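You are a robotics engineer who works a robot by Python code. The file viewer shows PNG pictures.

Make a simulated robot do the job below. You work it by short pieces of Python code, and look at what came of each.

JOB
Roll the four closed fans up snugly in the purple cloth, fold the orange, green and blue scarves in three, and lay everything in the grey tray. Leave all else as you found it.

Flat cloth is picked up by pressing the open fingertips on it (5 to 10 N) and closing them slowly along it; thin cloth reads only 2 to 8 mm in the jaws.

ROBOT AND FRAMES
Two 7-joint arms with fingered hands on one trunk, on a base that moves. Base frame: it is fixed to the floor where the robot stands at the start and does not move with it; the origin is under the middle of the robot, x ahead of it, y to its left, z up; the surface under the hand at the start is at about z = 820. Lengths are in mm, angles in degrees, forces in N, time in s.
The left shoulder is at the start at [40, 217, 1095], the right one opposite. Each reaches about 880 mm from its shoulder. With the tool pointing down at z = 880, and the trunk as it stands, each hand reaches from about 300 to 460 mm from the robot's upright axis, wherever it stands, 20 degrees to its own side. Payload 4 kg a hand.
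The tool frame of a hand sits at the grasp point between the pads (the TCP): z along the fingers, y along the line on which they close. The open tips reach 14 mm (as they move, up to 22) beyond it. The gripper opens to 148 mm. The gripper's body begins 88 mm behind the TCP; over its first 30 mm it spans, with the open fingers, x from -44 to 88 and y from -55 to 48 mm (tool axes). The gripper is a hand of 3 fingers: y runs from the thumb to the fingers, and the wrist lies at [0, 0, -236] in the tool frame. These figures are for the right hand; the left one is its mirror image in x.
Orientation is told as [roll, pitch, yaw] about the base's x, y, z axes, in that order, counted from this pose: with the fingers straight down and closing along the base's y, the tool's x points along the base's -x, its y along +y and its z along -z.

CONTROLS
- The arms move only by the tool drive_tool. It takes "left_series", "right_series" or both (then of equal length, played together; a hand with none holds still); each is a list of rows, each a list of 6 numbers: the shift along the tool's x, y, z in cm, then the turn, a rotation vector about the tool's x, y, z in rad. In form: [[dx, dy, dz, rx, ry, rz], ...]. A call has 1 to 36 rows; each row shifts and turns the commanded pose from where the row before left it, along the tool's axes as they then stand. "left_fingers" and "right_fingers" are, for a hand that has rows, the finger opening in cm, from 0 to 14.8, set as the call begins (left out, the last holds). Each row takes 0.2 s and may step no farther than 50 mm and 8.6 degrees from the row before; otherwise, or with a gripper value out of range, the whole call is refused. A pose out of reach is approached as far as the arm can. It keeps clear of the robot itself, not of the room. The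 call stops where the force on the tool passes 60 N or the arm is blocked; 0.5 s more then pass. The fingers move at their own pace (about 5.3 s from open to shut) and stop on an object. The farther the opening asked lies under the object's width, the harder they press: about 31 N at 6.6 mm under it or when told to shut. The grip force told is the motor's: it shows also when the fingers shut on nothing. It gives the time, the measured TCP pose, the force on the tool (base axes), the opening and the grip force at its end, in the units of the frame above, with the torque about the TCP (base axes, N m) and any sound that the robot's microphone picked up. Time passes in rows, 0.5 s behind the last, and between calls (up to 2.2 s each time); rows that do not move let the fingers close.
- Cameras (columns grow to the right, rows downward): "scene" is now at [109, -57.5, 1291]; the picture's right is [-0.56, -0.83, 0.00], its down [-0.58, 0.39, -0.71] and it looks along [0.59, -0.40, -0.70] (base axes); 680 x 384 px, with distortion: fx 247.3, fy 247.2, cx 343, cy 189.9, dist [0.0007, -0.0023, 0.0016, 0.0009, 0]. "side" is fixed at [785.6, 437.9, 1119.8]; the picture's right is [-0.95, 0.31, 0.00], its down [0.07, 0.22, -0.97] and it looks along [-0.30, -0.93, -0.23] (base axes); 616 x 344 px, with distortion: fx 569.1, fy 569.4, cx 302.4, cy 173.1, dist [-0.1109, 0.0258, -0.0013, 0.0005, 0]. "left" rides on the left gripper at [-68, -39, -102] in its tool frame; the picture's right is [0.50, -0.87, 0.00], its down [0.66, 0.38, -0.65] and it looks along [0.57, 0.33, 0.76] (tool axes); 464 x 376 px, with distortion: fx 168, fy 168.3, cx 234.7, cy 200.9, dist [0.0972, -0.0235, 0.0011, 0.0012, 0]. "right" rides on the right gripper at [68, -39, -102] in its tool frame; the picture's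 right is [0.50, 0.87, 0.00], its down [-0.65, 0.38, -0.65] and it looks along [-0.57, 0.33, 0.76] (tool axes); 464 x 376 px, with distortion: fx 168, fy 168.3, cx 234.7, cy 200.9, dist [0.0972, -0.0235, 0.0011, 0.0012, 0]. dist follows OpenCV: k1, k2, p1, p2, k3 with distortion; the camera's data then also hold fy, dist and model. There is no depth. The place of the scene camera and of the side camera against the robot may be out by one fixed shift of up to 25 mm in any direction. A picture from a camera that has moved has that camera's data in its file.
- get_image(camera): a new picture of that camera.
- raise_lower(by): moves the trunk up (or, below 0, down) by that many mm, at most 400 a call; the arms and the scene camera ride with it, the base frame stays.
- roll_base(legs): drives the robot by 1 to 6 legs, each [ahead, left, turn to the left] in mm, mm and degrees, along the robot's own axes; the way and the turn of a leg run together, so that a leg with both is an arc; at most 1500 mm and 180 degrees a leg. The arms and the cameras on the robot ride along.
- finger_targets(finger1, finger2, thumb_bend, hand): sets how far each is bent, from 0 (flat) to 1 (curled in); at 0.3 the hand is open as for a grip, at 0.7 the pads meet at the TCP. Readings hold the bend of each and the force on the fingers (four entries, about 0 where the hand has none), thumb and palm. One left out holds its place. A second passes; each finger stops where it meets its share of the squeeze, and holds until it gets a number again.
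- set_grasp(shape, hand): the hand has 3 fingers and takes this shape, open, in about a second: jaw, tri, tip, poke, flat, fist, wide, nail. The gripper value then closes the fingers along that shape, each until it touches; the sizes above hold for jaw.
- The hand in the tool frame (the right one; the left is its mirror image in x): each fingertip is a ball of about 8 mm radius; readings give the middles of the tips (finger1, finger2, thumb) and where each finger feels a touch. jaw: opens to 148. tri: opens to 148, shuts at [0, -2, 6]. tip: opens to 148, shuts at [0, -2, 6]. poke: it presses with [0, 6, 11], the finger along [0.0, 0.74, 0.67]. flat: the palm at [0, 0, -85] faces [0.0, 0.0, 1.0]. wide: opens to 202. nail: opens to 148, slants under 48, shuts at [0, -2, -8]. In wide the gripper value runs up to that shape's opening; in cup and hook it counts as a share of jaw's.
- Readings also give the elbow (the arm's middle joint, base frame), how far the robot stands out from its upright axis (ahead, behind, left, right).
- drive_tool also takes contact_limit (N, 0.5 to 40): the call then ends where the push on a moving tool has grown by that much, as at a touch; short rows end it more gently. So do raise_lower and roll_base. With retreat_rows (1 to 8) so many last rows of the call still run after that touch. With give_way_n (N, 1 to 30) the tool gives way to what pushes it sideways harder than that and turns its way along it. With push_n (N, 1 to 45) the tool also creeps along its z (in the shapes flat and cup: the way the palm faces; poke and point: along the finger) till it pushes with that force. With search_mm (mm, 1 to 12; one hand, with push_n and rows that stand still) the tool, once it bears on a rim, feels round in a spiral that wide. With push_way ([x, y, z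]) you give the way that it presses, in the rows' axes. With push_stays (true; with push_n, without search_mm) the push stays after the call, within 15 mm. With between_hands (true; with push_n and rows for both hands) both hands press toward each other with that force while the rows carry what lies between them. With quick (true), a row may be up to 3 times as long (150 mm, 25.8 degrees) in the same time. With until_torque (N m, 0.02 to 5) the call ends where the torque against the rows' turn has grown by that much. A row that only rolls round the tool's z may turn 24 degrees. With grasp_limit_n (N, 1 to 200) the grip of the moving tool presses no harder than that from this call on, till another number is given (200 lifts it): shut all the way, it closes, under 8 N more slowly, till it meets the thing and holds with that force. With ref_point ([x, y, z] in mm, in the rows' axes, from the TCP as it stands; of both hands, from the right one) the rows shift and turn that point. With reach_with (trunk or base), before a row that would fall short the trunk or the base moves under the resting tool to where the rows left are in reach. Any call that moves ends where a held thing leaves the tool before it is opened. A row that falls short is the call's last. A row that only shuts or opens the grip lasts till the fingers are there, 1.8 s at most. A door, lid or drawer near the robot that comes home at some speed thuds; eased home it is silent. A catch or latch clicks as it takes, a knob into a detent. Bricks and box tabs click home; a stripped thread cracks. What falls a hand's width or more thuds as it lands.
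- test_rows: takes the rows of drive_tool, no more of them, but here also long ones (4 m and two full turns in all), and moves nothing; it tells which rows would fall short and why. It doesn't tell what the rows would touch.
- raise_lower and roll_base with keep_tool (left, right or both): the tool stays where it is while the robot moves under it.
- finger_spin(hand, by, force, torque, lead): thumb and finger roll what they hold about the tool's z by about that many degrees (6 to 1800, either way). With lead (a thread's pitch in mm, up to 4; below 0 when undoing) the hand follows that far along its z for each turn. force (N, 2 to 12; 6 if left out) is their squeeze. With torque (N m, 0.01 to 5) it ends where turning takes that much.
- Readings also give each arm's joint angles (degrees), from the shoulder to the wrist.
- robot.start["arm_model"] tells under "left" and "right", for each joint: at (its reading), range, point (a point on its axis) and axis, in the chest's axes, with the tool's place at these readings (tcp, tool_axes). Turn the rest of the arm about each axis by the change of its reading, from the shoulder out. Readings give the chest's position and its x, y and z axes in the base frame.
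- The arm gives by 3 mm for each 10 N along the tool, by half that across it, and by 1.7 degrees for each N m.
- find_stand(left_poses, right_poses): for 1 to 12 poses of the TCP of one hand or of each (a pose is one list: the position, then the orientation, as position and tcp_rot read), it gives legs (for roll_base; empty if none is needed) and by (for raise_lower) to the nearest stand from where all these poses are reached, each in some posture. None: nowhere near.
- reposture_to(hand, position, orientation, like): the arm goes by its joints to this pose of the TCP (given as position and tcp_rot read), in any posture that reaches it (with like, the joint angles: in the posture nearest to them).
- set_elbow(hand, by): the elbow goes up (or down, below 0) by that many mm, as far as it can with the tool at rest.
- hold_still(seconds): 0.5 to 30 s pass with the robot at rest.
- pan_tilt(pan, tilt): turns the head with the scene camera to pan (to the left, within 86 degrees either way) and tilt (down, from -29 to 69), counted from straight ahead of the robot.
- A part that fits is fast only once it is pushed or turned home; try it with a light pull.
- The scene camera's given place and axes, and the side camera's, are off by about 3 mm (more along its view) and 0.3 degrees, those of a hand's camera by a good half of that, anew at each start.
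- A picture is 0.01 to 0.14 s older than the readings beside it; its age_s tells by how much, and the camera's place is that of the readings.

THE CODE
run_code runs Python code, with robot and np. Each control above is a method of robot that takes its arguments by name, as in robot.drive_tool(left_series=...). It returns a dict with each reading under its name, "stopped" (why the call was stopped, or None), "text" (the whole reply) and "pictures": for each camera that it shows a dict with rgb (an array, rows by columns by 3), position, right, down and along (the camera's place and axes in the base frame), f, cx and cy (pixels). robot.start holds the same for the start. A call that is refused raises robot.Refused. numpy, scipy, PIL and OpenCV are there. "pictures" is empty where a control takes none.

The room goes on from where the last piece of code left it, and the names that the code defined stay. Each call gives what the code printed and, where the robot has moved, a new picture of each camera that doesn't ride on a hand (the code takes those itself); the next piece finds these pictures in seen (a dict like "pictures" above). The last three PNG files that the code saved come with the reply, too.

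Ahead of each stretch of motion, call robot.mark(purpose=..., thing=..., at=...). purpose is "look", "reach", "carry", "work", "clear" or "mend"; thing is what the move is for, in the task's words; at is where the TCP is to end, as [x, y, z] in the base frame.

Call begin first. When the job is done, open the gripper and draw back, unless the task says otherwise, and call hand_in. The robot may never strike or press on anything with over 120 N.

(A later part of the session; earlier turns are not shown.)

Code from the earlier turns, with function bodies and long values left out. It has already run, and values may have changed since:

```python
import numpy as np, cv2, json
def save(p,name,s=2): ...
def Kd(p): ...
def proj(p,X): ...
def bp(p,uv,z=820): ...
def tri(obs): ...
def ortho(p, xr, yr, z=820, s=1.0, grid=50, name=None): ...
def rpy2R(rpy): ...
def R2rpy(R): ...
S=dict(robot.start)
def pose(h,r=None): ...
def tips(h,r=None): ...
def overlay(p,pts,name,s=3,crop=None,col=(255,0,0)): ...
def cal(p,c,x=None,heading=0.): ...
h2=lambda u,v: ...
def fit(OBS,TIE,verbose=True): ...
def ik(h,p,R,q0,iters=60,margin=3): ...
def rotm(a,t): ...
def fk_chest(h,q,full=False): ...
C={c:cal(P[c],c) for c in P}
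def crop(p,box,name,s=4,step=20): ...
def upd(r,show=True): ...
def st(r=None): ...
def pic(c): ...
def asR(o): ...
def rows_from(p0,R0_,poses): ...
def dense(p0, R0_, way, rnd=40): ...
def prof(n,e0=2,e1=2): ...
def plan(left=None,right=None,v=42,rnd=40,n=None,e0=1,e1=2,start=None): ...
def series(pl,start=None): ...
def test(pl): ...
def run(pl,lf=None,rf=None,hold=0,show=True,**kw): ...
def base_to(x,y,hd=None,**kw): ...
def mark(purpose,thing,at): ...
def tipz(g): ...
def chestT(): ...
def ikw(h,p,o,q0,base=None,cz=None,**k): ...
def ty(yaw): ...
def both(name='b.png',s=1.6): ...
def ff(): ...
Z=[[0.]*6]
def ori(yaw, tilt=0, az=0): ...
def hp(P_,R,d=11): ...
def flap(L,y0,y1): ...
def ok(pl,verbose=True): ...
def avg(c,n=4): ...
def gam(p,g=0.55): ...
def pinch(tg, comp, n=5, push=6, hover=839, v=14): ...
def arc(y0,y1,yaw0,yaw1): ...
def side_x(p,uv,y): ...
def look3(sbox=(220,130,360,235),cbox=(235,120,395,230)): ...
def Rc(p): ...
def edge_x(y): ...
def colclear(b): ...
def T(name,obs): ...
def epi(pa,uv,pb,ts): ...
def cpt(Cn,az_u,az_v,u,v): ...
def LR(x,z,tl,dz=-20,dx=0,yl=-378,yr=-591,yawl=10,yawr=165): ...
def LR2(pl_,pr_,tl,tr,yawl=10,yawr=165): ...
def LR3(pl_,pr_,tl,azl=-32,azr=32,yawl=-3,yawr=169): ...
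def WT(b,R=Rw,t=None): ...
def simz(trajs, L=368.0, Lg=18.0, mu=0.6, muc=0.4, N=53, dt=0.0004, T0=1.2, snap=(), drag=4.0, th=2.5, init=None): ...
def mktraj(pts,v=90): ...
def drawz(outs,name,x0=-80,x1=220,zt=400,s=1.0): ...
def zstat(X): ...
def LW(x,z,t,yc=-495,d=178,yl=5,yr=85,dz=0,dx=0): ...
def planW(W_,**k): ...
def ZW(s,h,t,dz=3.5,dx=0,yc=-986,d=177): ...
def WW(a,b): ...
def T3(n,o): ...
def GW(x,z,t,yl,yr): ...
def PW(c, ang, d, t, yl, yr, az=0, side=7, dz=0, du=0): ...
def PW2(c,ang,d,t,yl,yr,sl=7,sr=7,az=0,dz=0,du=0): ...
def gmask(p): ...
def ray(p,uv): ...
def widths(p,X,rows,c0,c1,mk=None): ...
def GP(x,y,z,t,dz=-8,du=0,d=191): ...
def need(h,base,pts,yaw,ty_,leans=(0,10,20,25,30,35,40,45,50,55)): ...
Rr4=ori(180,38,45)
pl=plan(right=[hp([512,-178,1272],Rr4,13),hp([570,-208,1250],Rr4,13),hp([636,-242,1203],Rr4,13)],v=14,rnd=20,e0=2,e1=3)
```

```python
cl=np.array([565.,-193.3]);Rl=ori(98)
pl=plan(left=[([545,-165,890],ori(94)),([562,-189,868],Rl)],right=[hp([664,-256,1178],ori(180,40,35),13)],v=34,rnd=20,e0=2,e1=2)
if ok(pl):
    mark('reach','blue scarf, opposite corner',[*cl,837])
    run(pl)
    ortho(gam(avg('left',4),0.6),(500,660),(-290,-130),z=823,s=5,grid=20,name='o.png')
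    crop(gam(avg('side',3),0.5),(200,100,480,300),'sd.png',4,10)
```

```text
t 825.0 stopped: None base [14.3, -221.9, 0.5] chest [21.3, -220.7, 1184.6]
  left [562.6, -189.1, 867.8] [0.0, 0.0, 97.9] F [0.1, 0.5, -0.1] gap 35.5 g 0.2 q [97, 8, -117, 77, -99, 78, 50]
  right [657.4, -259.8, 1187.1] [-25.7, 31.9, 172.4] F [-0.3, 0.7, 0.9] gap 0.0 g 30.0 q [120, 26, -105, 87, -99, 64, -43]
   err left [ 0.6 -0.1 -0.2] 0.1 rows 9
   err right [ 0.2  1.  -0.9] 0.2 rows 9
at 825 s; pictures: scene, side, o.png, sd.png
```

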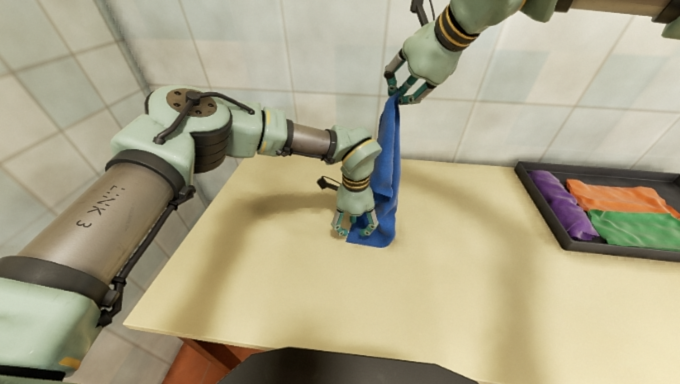

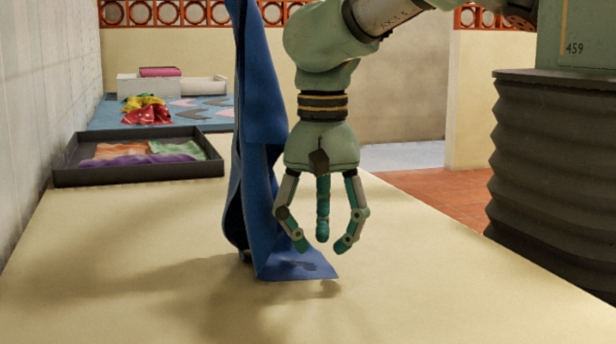

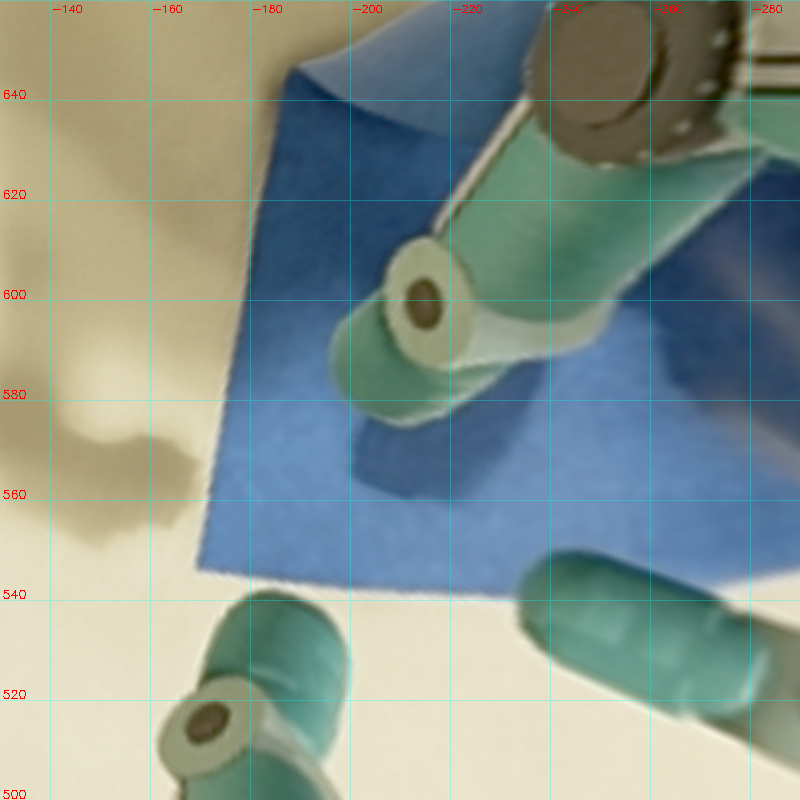

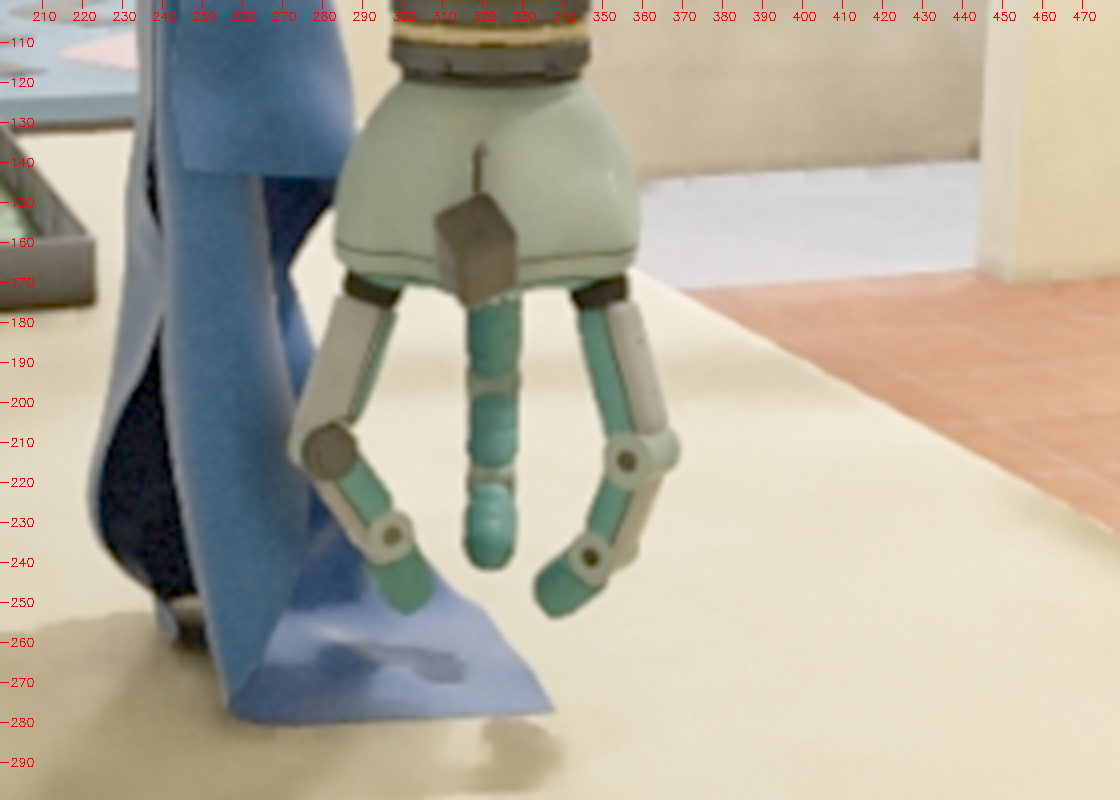

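```python
cl=np.array([567.2,-196.6]);Rl=ori(98)
pl=plan(left=[([*cl,853],Rl),([*cl,840],Rl)],v=16,rnd=6,e1=2)
if ok(pl):
    run(pl,show=False);print(tips('left').round(1))
    upd(robot.drive_tool(left_series=Z*4,push_n=6),show=False);print(S['left_position'],S['left_ft_force'],S['left_finger_gap'])
    upd(robot.drive_tool(left_series=Z*8,left_fingers=0,push_n=6,grasp_limit_n=30))
    t=tips('left');print(S['left_fingertips'],np.linalg.norm(t-np.roll(t,1,0),axis=1))
    crop(gam(avg('left',3),0.55),(130,90,400,290),'b.png',4,20)
    crop(gam(avg('side',3),0.5),(200,100,480,300),'sd.png',4,10)
```

```text
[[ 551.  -175.6  833.4]
 [ 557.  -219.3  833.8]
 [ 592.6 -192.5  833.1]]
[567.6, -196.4, 835.5] [-0.3, 0.2, 7.0] 35.8
t 830.8 stopped: None base [14.3, -221.9, 0.5] chest [20.6, -220.8, 1184.7]
  left [568.5, -195.9, 835.4] [-0.2, 0.0, 98.0] F [-0.4, 0.6, 6.0] gap 1.4 g 29.7 q [93, 6, -118, 72, -100, 76, 49]
  right [657.2, -259.9, 1187.1] [-25.7, 31.9, 172.4] F [0.0, 0.4, 0.8] gap 0.0 g 29.8 q [120, 26, -105, 87, -99, 64, -44]
[[-4.7, 5.1, 5.2], [7.1, 5.0, 5.0], [-0.1, -8.2, 5.9]] [14.09042228 11.80211845 15.06286825]
at 831 s; pictures: scene, side, b.png, sd.png
```

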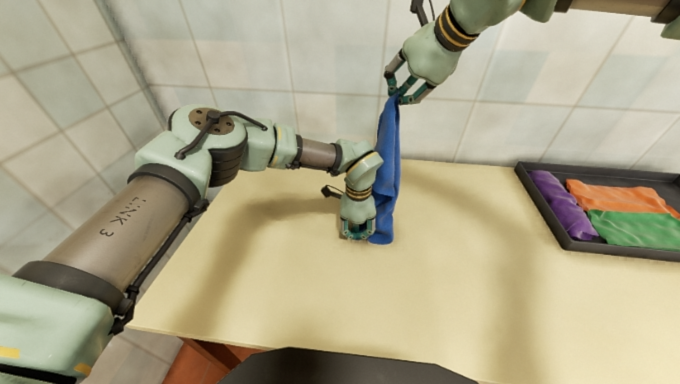

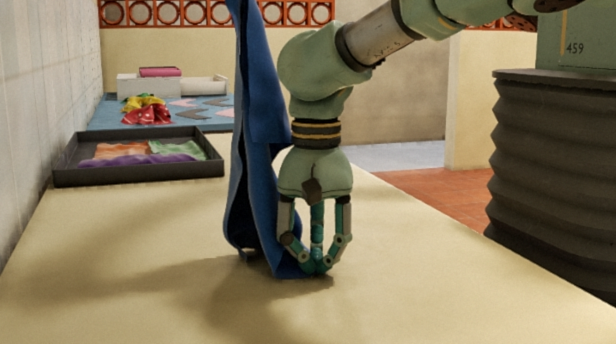

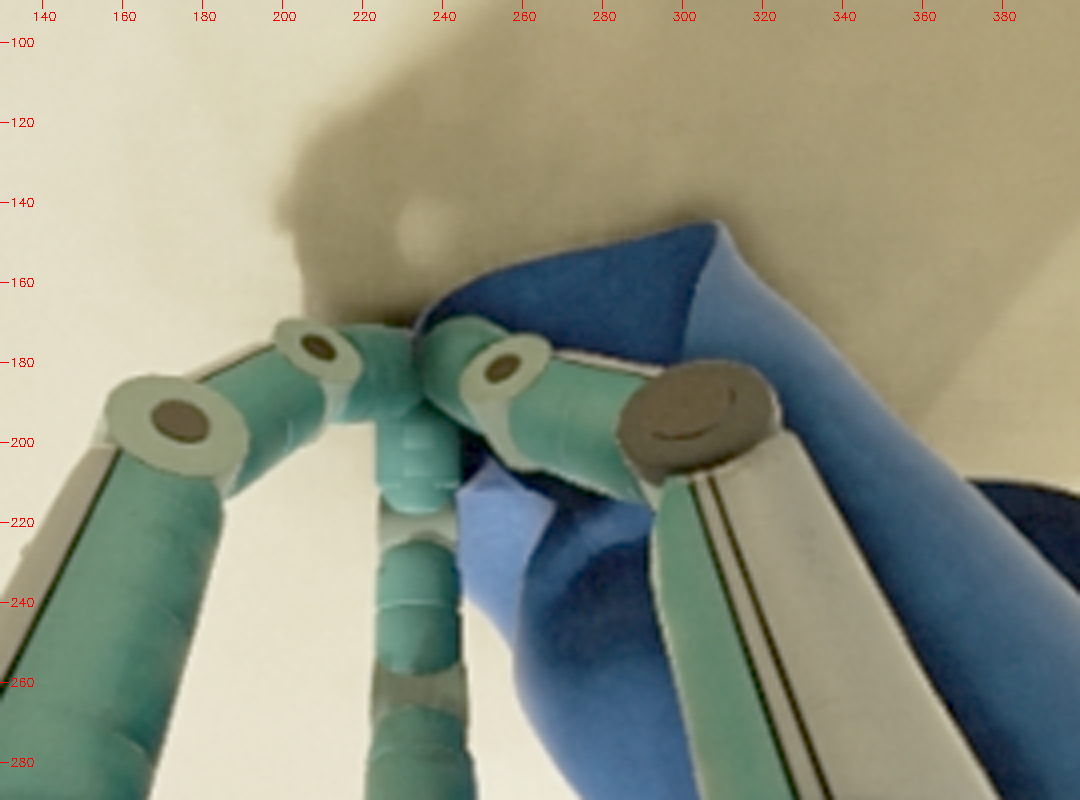

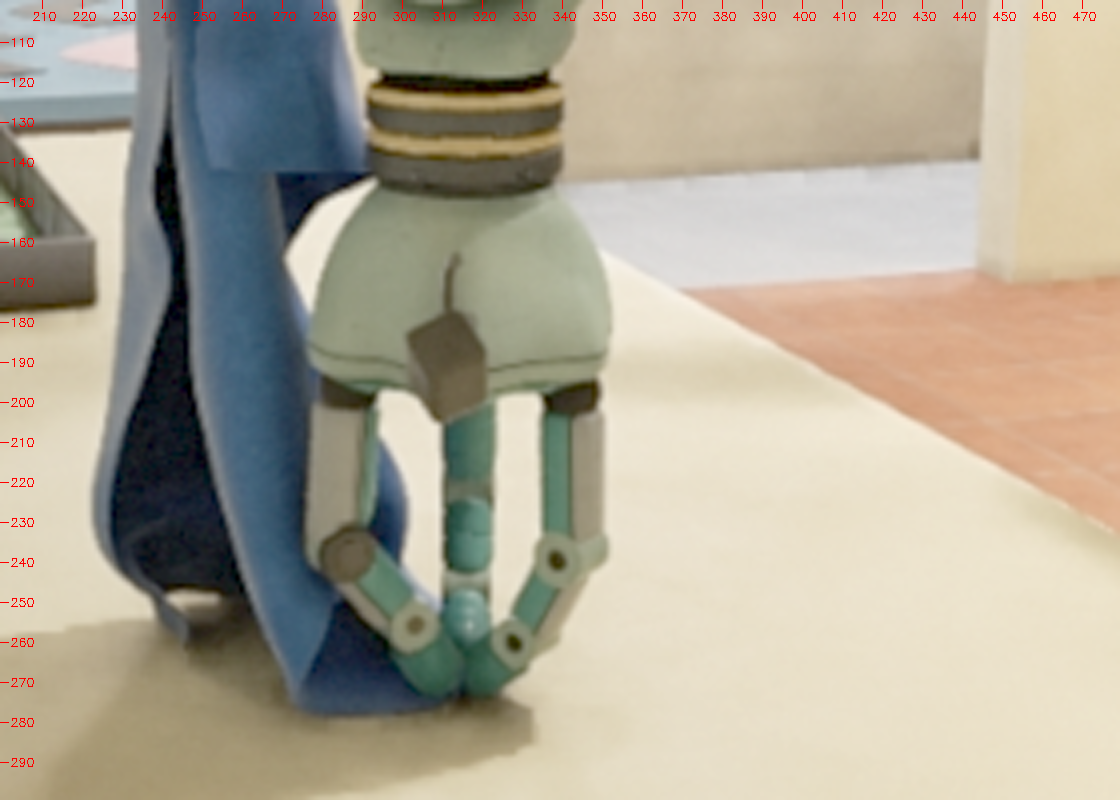

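```python
mark('work','blue scarf: spread it by opposite corners',[490,0,1090])
pl=plan(left=[([563,-190,875],Rl)],v=20,e0=2,e1=1)
run(pl,show=False);print(S['left_gripper_force'],S['left_finger_gap'])
if S['left_gripper_force']>20:
    pl=plan(left=[([520,-70,1000],ori(70)),([490,0,1095],ori(45))],right=[([580,-330,1140],ori(150,18,30)),([490,-385,1095],ori(120,4,90))],v=34,rnd=50,e0=1,e1=3)
    print(np.round([np.linalg.norm(a[0]-b[0]) for a,b in zip(pl['left'],pl['right'])]))
    if ok(pl): run(pl,hold=3)
avg('scene',4);avg('side',4);both('b.png',1.8)
crop(gam(C['scene'],0.55),(200,100,500,310),'sc.png',4,10)
crop(gam(C['side'],0.5),(260,0,616,320),'sd.png',3,20)
```

```text
30.1 1.4
[324. 309. 297. 290. 288. 291. 298. 307. 318. 333. 350. 367. 379. 385.]
t 836.2 stopped: None base [14.3, -221.9, 0.5] chest [20.4, -219.9, 1184.6]
  left [489.8, 0.4, 1095.4] [0.1, 0.2, 45.2] F [0.6, -0.5, -0.6] gap 1.4 g 29.6 q [128, 38, -120, 102, -92, 97, -22]
  right [489.7, -384.3, 1095.9] [-1.5, -3.4, 120.2] F [0.4, -0.1, 0.3] gap 0.0 g 30.5 q [126, 36, -115, 102, -89, 95, 0]
   err left [-0.2  0.4  0.4] 0.3 rows 17
   err right [-0.3  0.7  0.9] 0.5 rows 17
at 837 s; pictures: scene, side, b.png, sc.png, sd.png
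```

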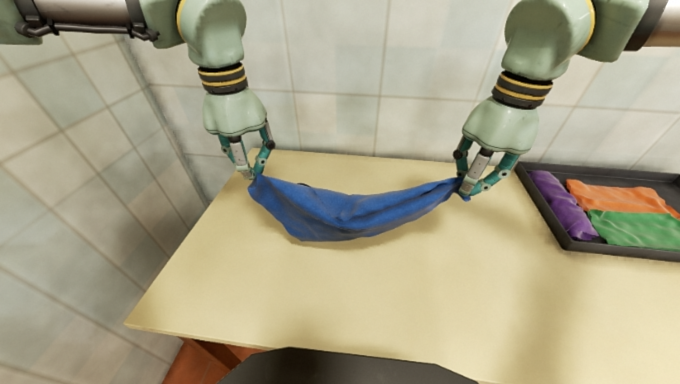

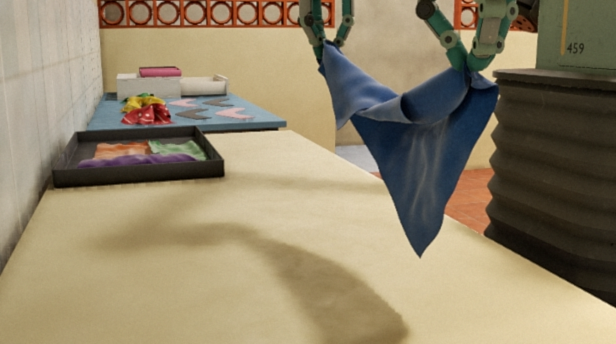

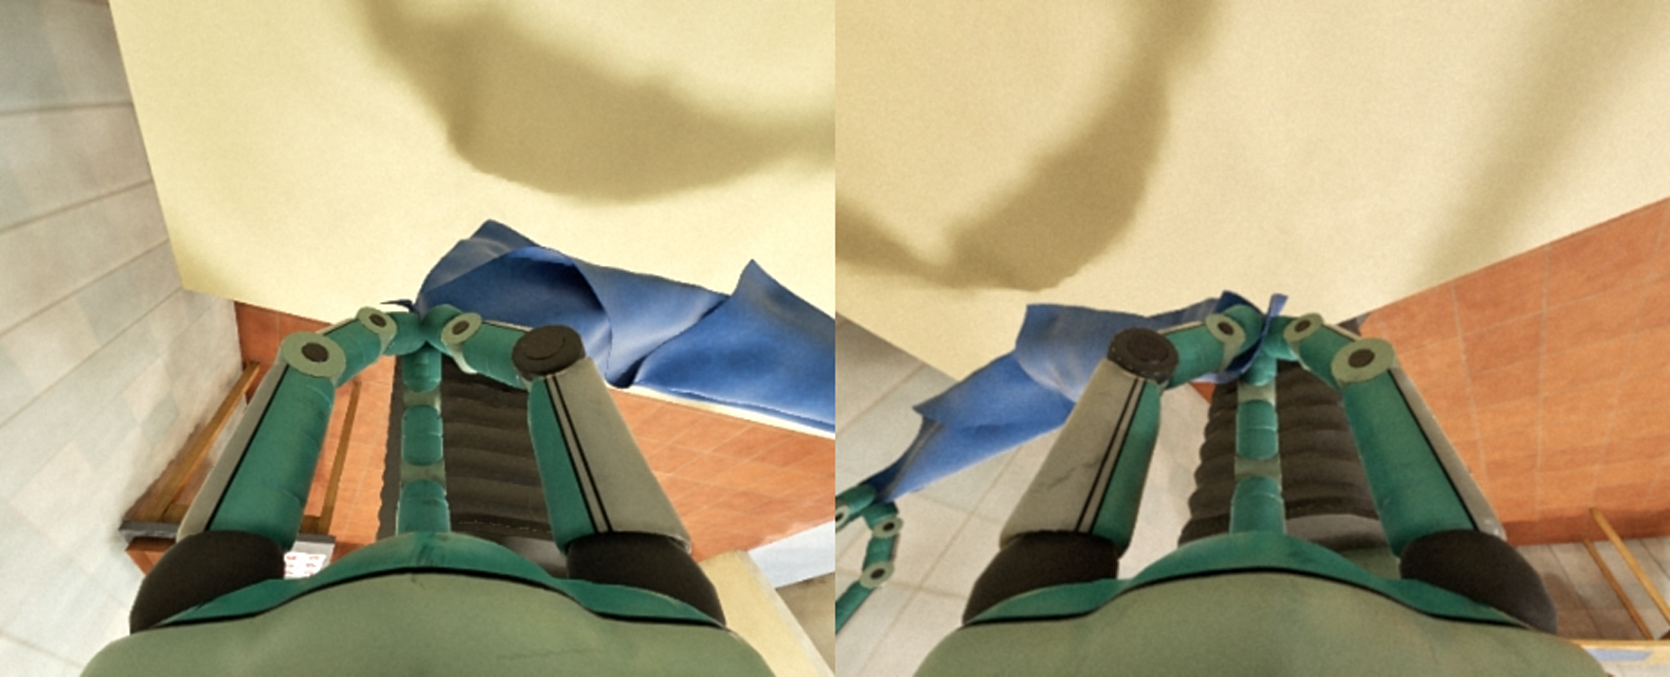

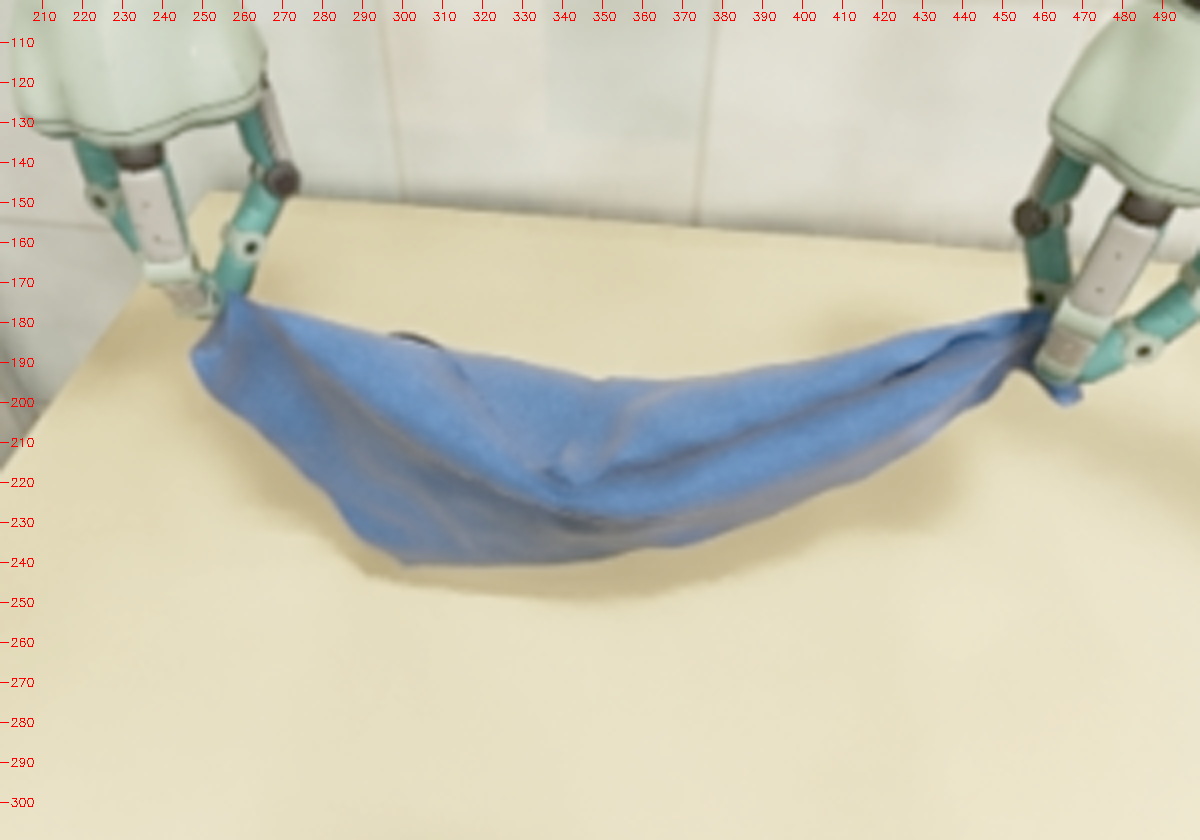

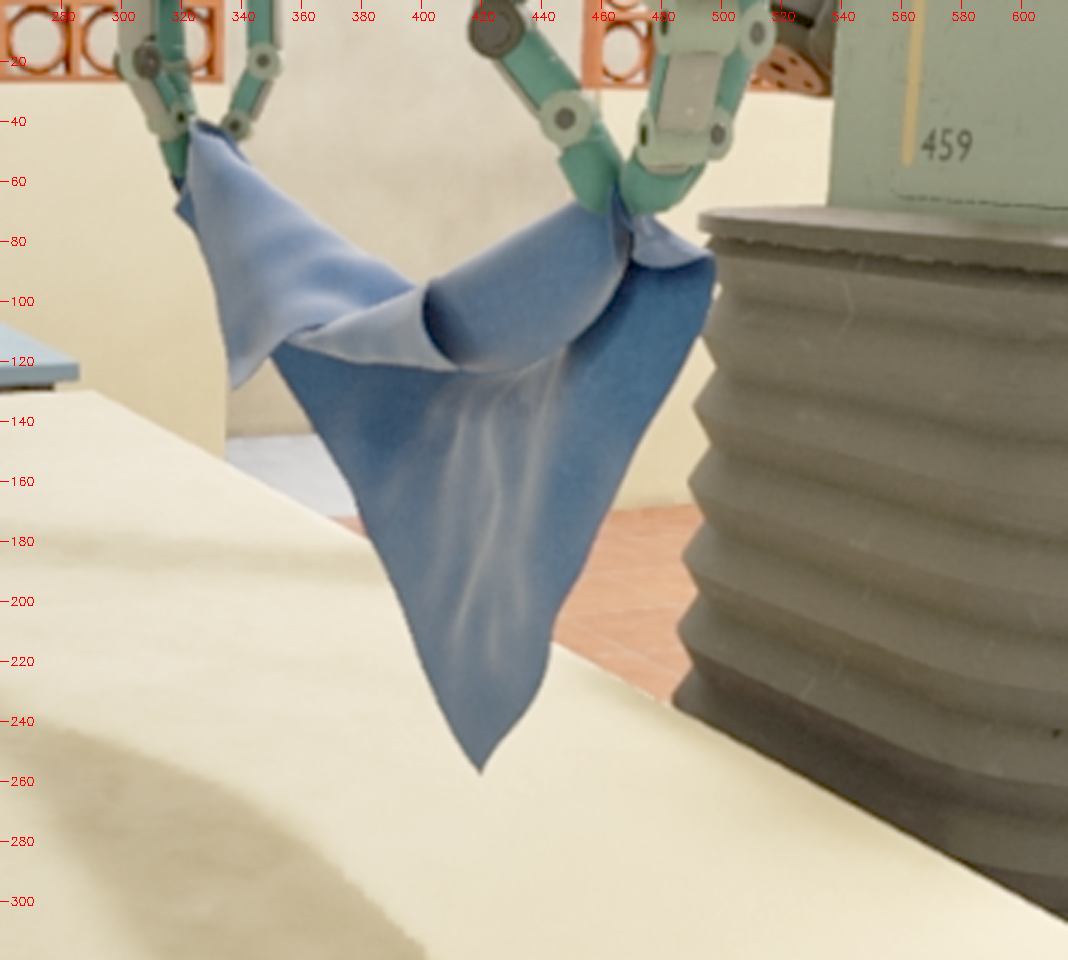

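```python
T3('L1',[(C['side'],[420,257.5]),(C['left'],[490/1.8,220/1.8]),(C['scene'],[301,241])])
T3('K',[(C['side'],[337,129]),(C['left'],[752/1.8,259/1.8]),(C['right'],[(1028-835)/1.8,305/1.8])])
def DW(x,y,zl,zr,d=388,xr=0): return (([x,y,zl],ori(45)),([x+xr,y-d,zr],ori(120,4,90)))
W1=[DW(440,-95,1066,1066),DW(505,-105,1035,1020),DW(600,-110,950,900),DW(640,-110,900,850)]
pl=planW(W1,v=22,rnd=25,e0=2,e1=3);print(len(pl['left']),test(pl))
```

```text
L1 [493. -66. 881.] [1.5, 1.8, 1.4]
K [ 536. -203. 1000.] [1.7, 0.1, 1.6]
21 every row is in reach
left fingertips at the last pose, as now bent (base frame): [[640.0, -105.0, 895.0], [632.0, -112.0, 896.0], [646.0, -117.0, 894.0]]
right fingertips at the last pose, as now bent (base frame): [[636.0, -503.0, 844.0], [635.0, -493.0, 844.0], [647.0, -494.0, 844.0]]
at 837 s; pictures: scene, side
```

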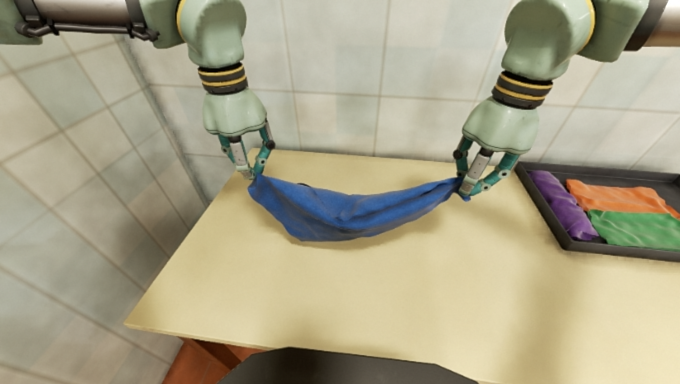

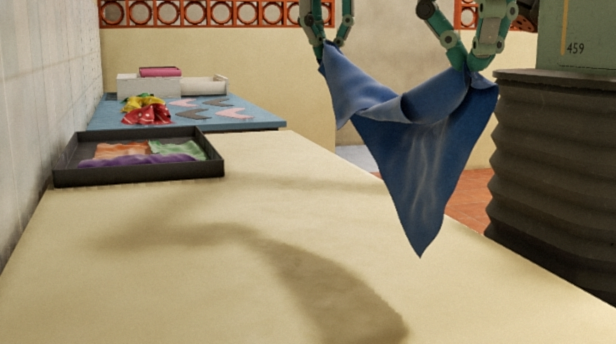

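```python
W1=[DW(440,-105,1046,1046,394),DW(505,-116,1018,1005,398),DW(600,-122,945,905,398),DW(638,-122,895,846,396)]
pl=planW(W1,v=22,rnd=25,e0=2,e1=3);print(len(pl['left']))
if ok(pl):
    mark('work','blue scarf: lay the next corner flat',W1[-1][0][0])
    run(pl,hold=1)
    avg('scene',4);avg('side',4);both('b.png',1.8)
    ortho(gam(C['scene'],0.6),(380,740),(-600,-40),z=824,s=2.2,grid=50,name='o.png')
    crop(gam(C['side'],0.5),(150,130,500,320),'sd.png',3,20)
```

```text
22
t 842.2 stopped: None base [14.3, -221.9, 0.5] chest [21.8, -221.2, 1184.6]
  left [638.7, -123.3, 895.1] [0.0, -0.2, 44.8] F [0.0, -0.3, -0.2] gap 1.4 g 30.2 q [97, 9, -119, 58, -92, 83, -27]
  right [638.6, -517.5, 845.8] [-2.1, -3.7, 120.2] F [0.3, -0.4, 0.6] gap 0.0 g 29.9 q [92, 33, -120, 59, -90, 77, -31]
   err left [ 0.7 -1.3  0.1] 0.3 rows 23
   err right [ 0.6  0.5 -0.2] 0.3 rows 23
at 842 s; pictures: scene, side, b.png, o.png, sd.png
```

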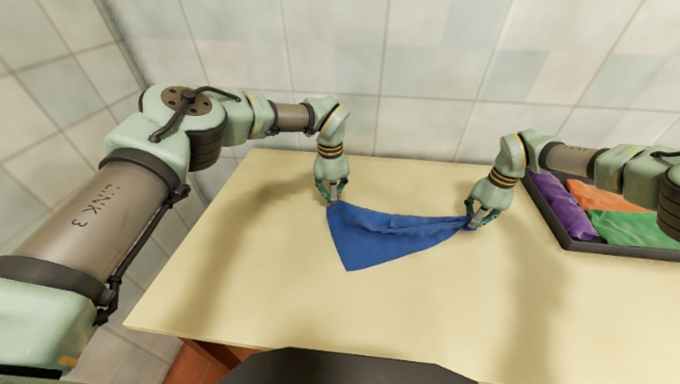

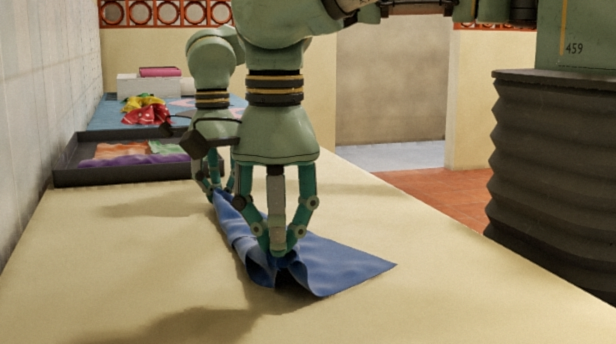

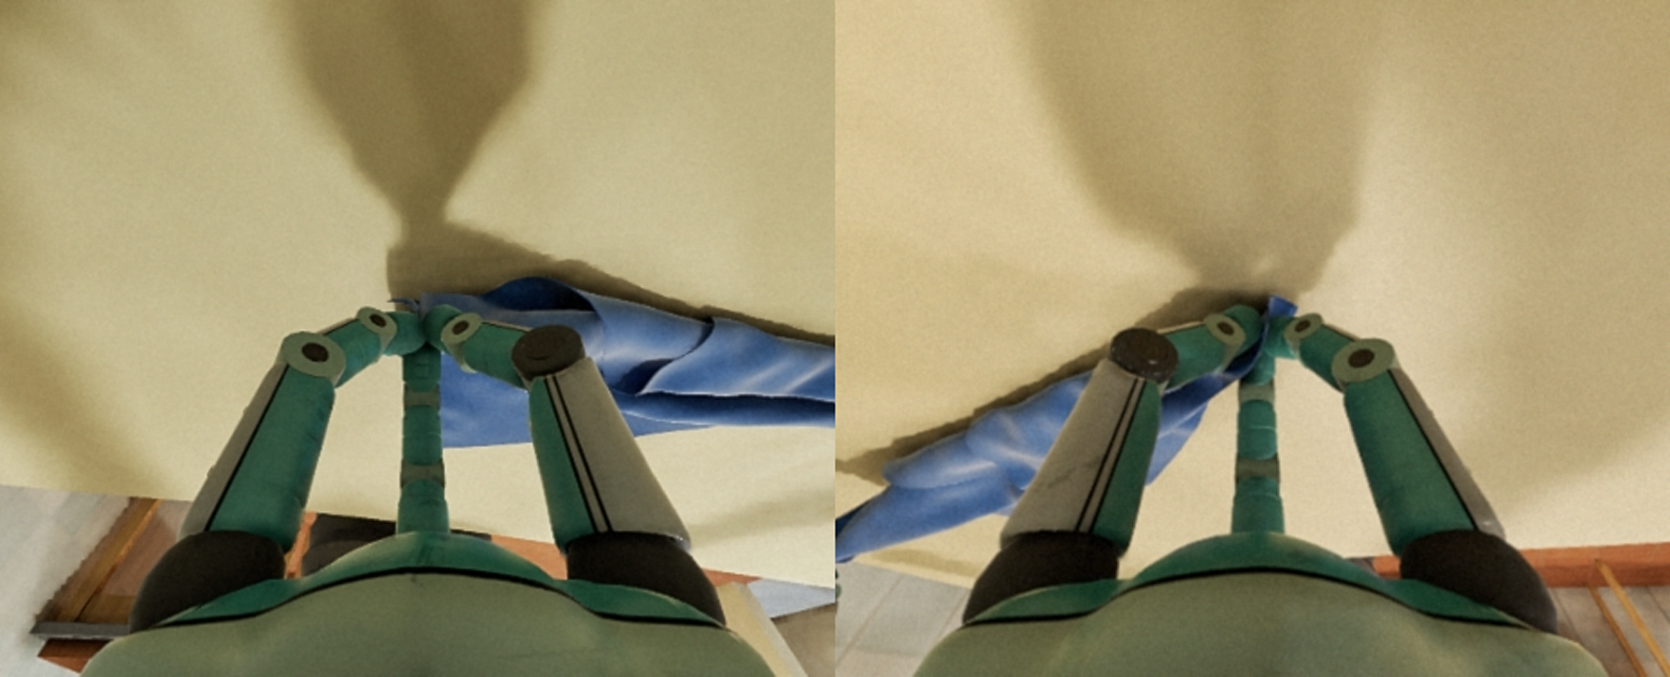

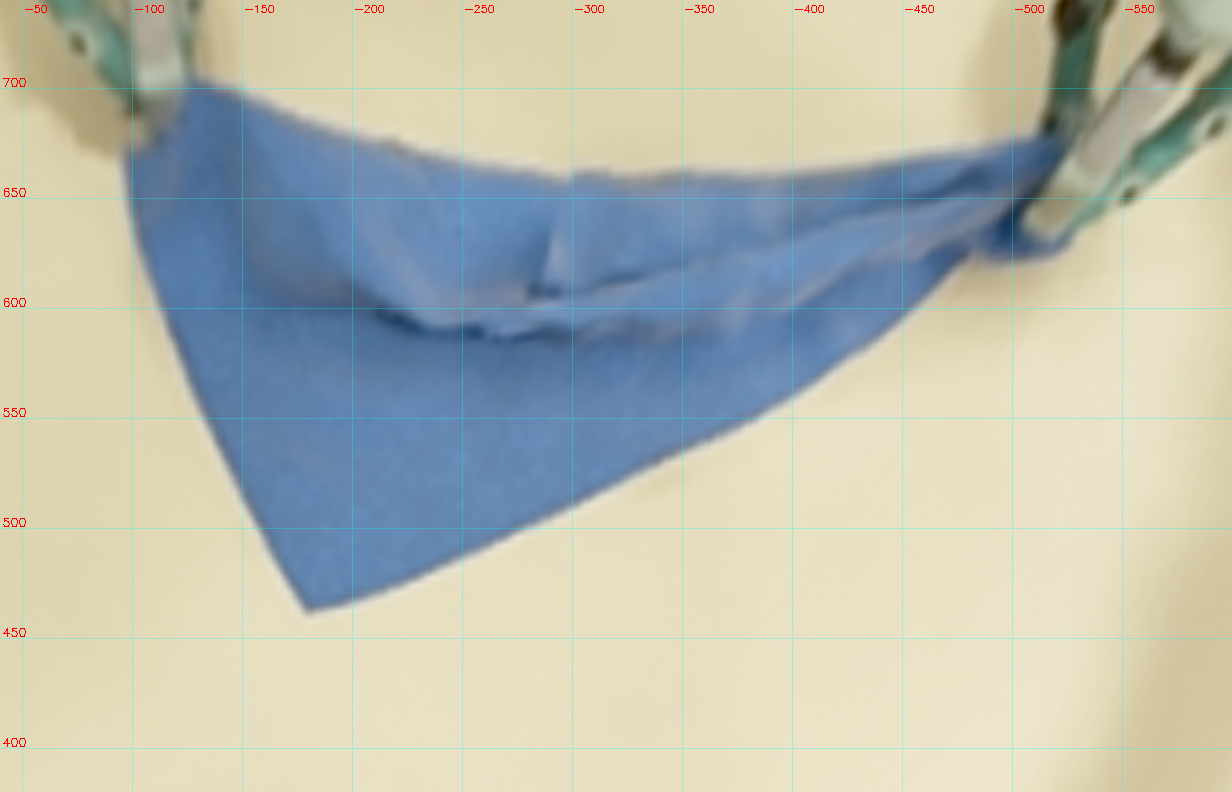

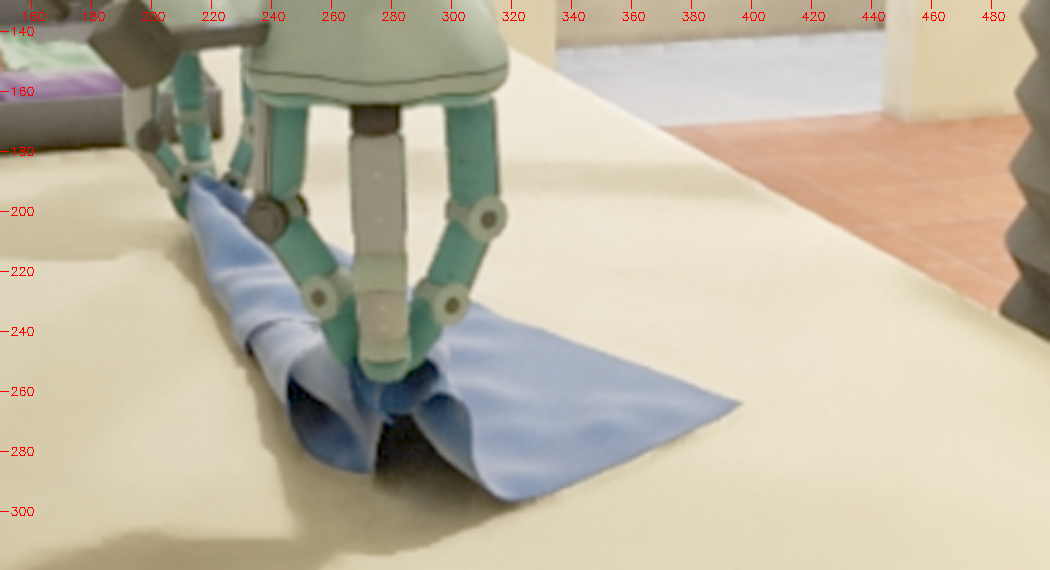

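```python
pR,RR=pose('right');cr=np.array([494.7,-191.3]);Rr=ori(131)
mark('reach','blue scarf, short edge\'s other corner',[*cr,837])
pl=plan(right=[(pR+[0,-2,2],RR),(pR+[-3,-10,45],RR),([520,-330,915],ori(127)),([488,-196,872],Rr)],v=44,rnd=35,e0=5,e1=2)
if ok(pl):
    run(pl,rf=36)
    avg('right',4);both('b.png',1.8)
    ortho(gam(C['right'],0.6),(420,580),(-270,-110),z=823,s=5,grid=20,name='o.png')
    print(bp(avg('side',4),[396.5,264],823))
```

```text
t 845.9 stopped: None base [14.3, -221.8, 0.5] chest [21.5, -219.6, 1184.9]
  left [638.6, -122.0, 894.9] [-0.1, -0.2, 44.8] F [0.2, 0.0, 0.0] gap 1.4 g 29.2 q [97, 9, -119, 58, -92, 83, -27]
  right [488.2, -194.9, 871.7] [-0.1, -0.1, 130.6] F [0.3, -0.7, 0.8] gap 36.9 g 0.0 q [99, 6, -118, 92, -102, 74, 22]
   err right [ 0.2  1.1 -0.3] 0.4 rows 13
[ 460.2729366  -180.25279464  823.        ]
at 846 s; pictures: scene, side, b.png, o.png
```

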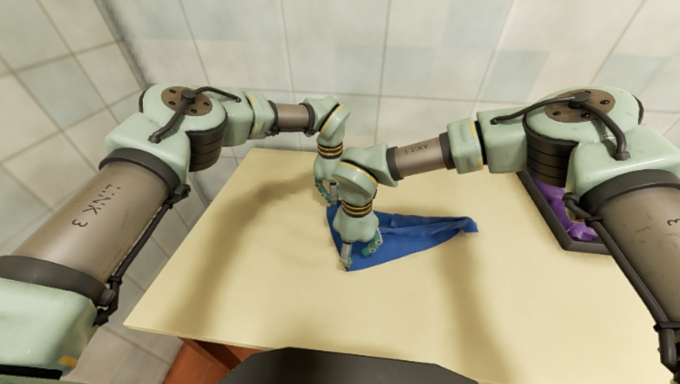

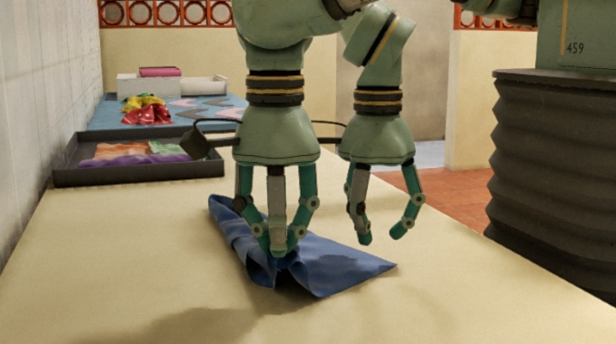

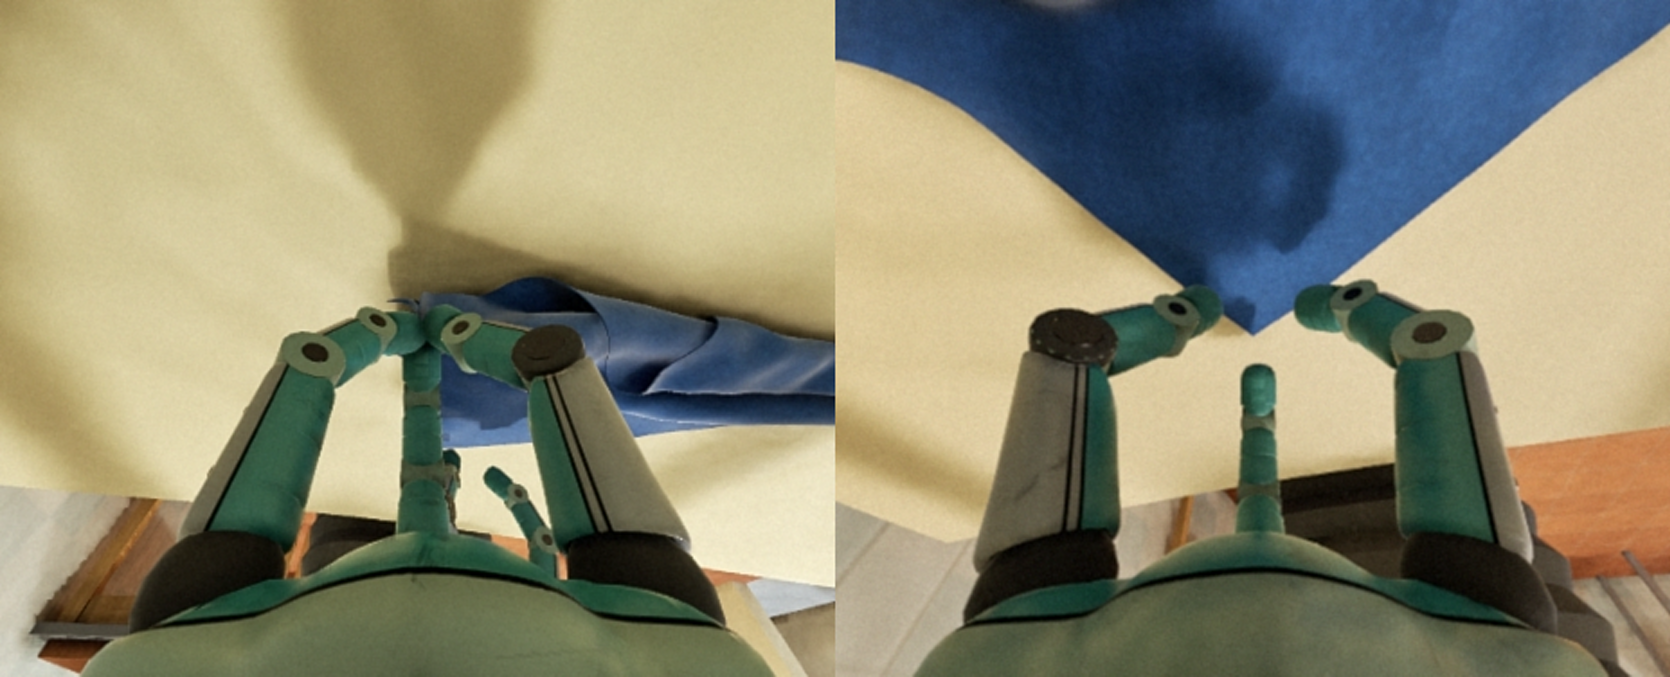

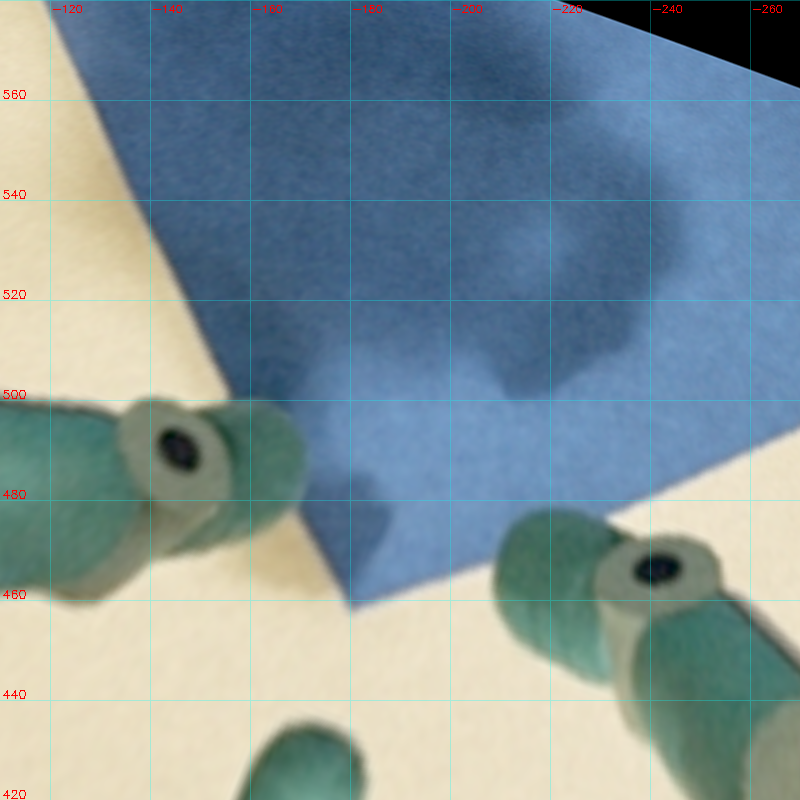

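```python
cr=np.array([491.,-192.8]);Rr=ori(130)
pl=plan(right=[([*cr,854],Rr),([*cr,840],Rr)],v=17,rnd=6,e1=2)
if ok(pl):
    run(pl,show=False);print(tips('right').round(1))
    upd(robot.drive_tool(right_series=Z*4,push_n=6),show=False);print(S['right_position'],S['right_ft_force'],S['right_finger_gap'])
    upd(robot.drive_tool(right_series=Z*8,right_fingers=0,push_n=6,grasp_limit_n=30))
    t=tips('right');print(S['right_fingertips'],np.linalg.norm(t-np.roll(t,1,0),axis=1))
    crop(gam(avg('right',3),0.55),(70,60,400,290),'b.png',3,20)
    crop(gam(avg('side',3),0.5),(150,130,500,320),'sd.png',3,20)
```

```text
[[ 496.4 -219.4  833.9]
 [ 466.5 -185.2  833.7]
 [ 511.3 -177.8  833.4]]
[491.9, -193.8, 836.3] [-0.6, -0.6, 6.5] 37.1
t 851.8 stopped: None base [14.3, -221.9, 0.5] chest [21.2, -219.6, 1184.9]
  left [638.5, -121.9, 895.1] [-0.1, -0.2, 44.8] F [-0.2, 0.3, -0.3] gap 1.4 g 29.9 q [97, 9, -119, 58, -92, 83, -27]
  right [492.8, -193.6, 837.2] [0.0, 0.3, 130.3] F [1.2, 0.4, 5.8] gap 0.0 g 29.6 q [96, 4, -119, 89, -104, 72, 22]
[[7.1, 5.7, 6.5], [-6.7, 5.2, 6.0], [-0.2, -6.4, 6.2]] [14.13470905 13.81810407 13.29849616]
at 852 s; pictures: scene, side, b.png, sd.png
```

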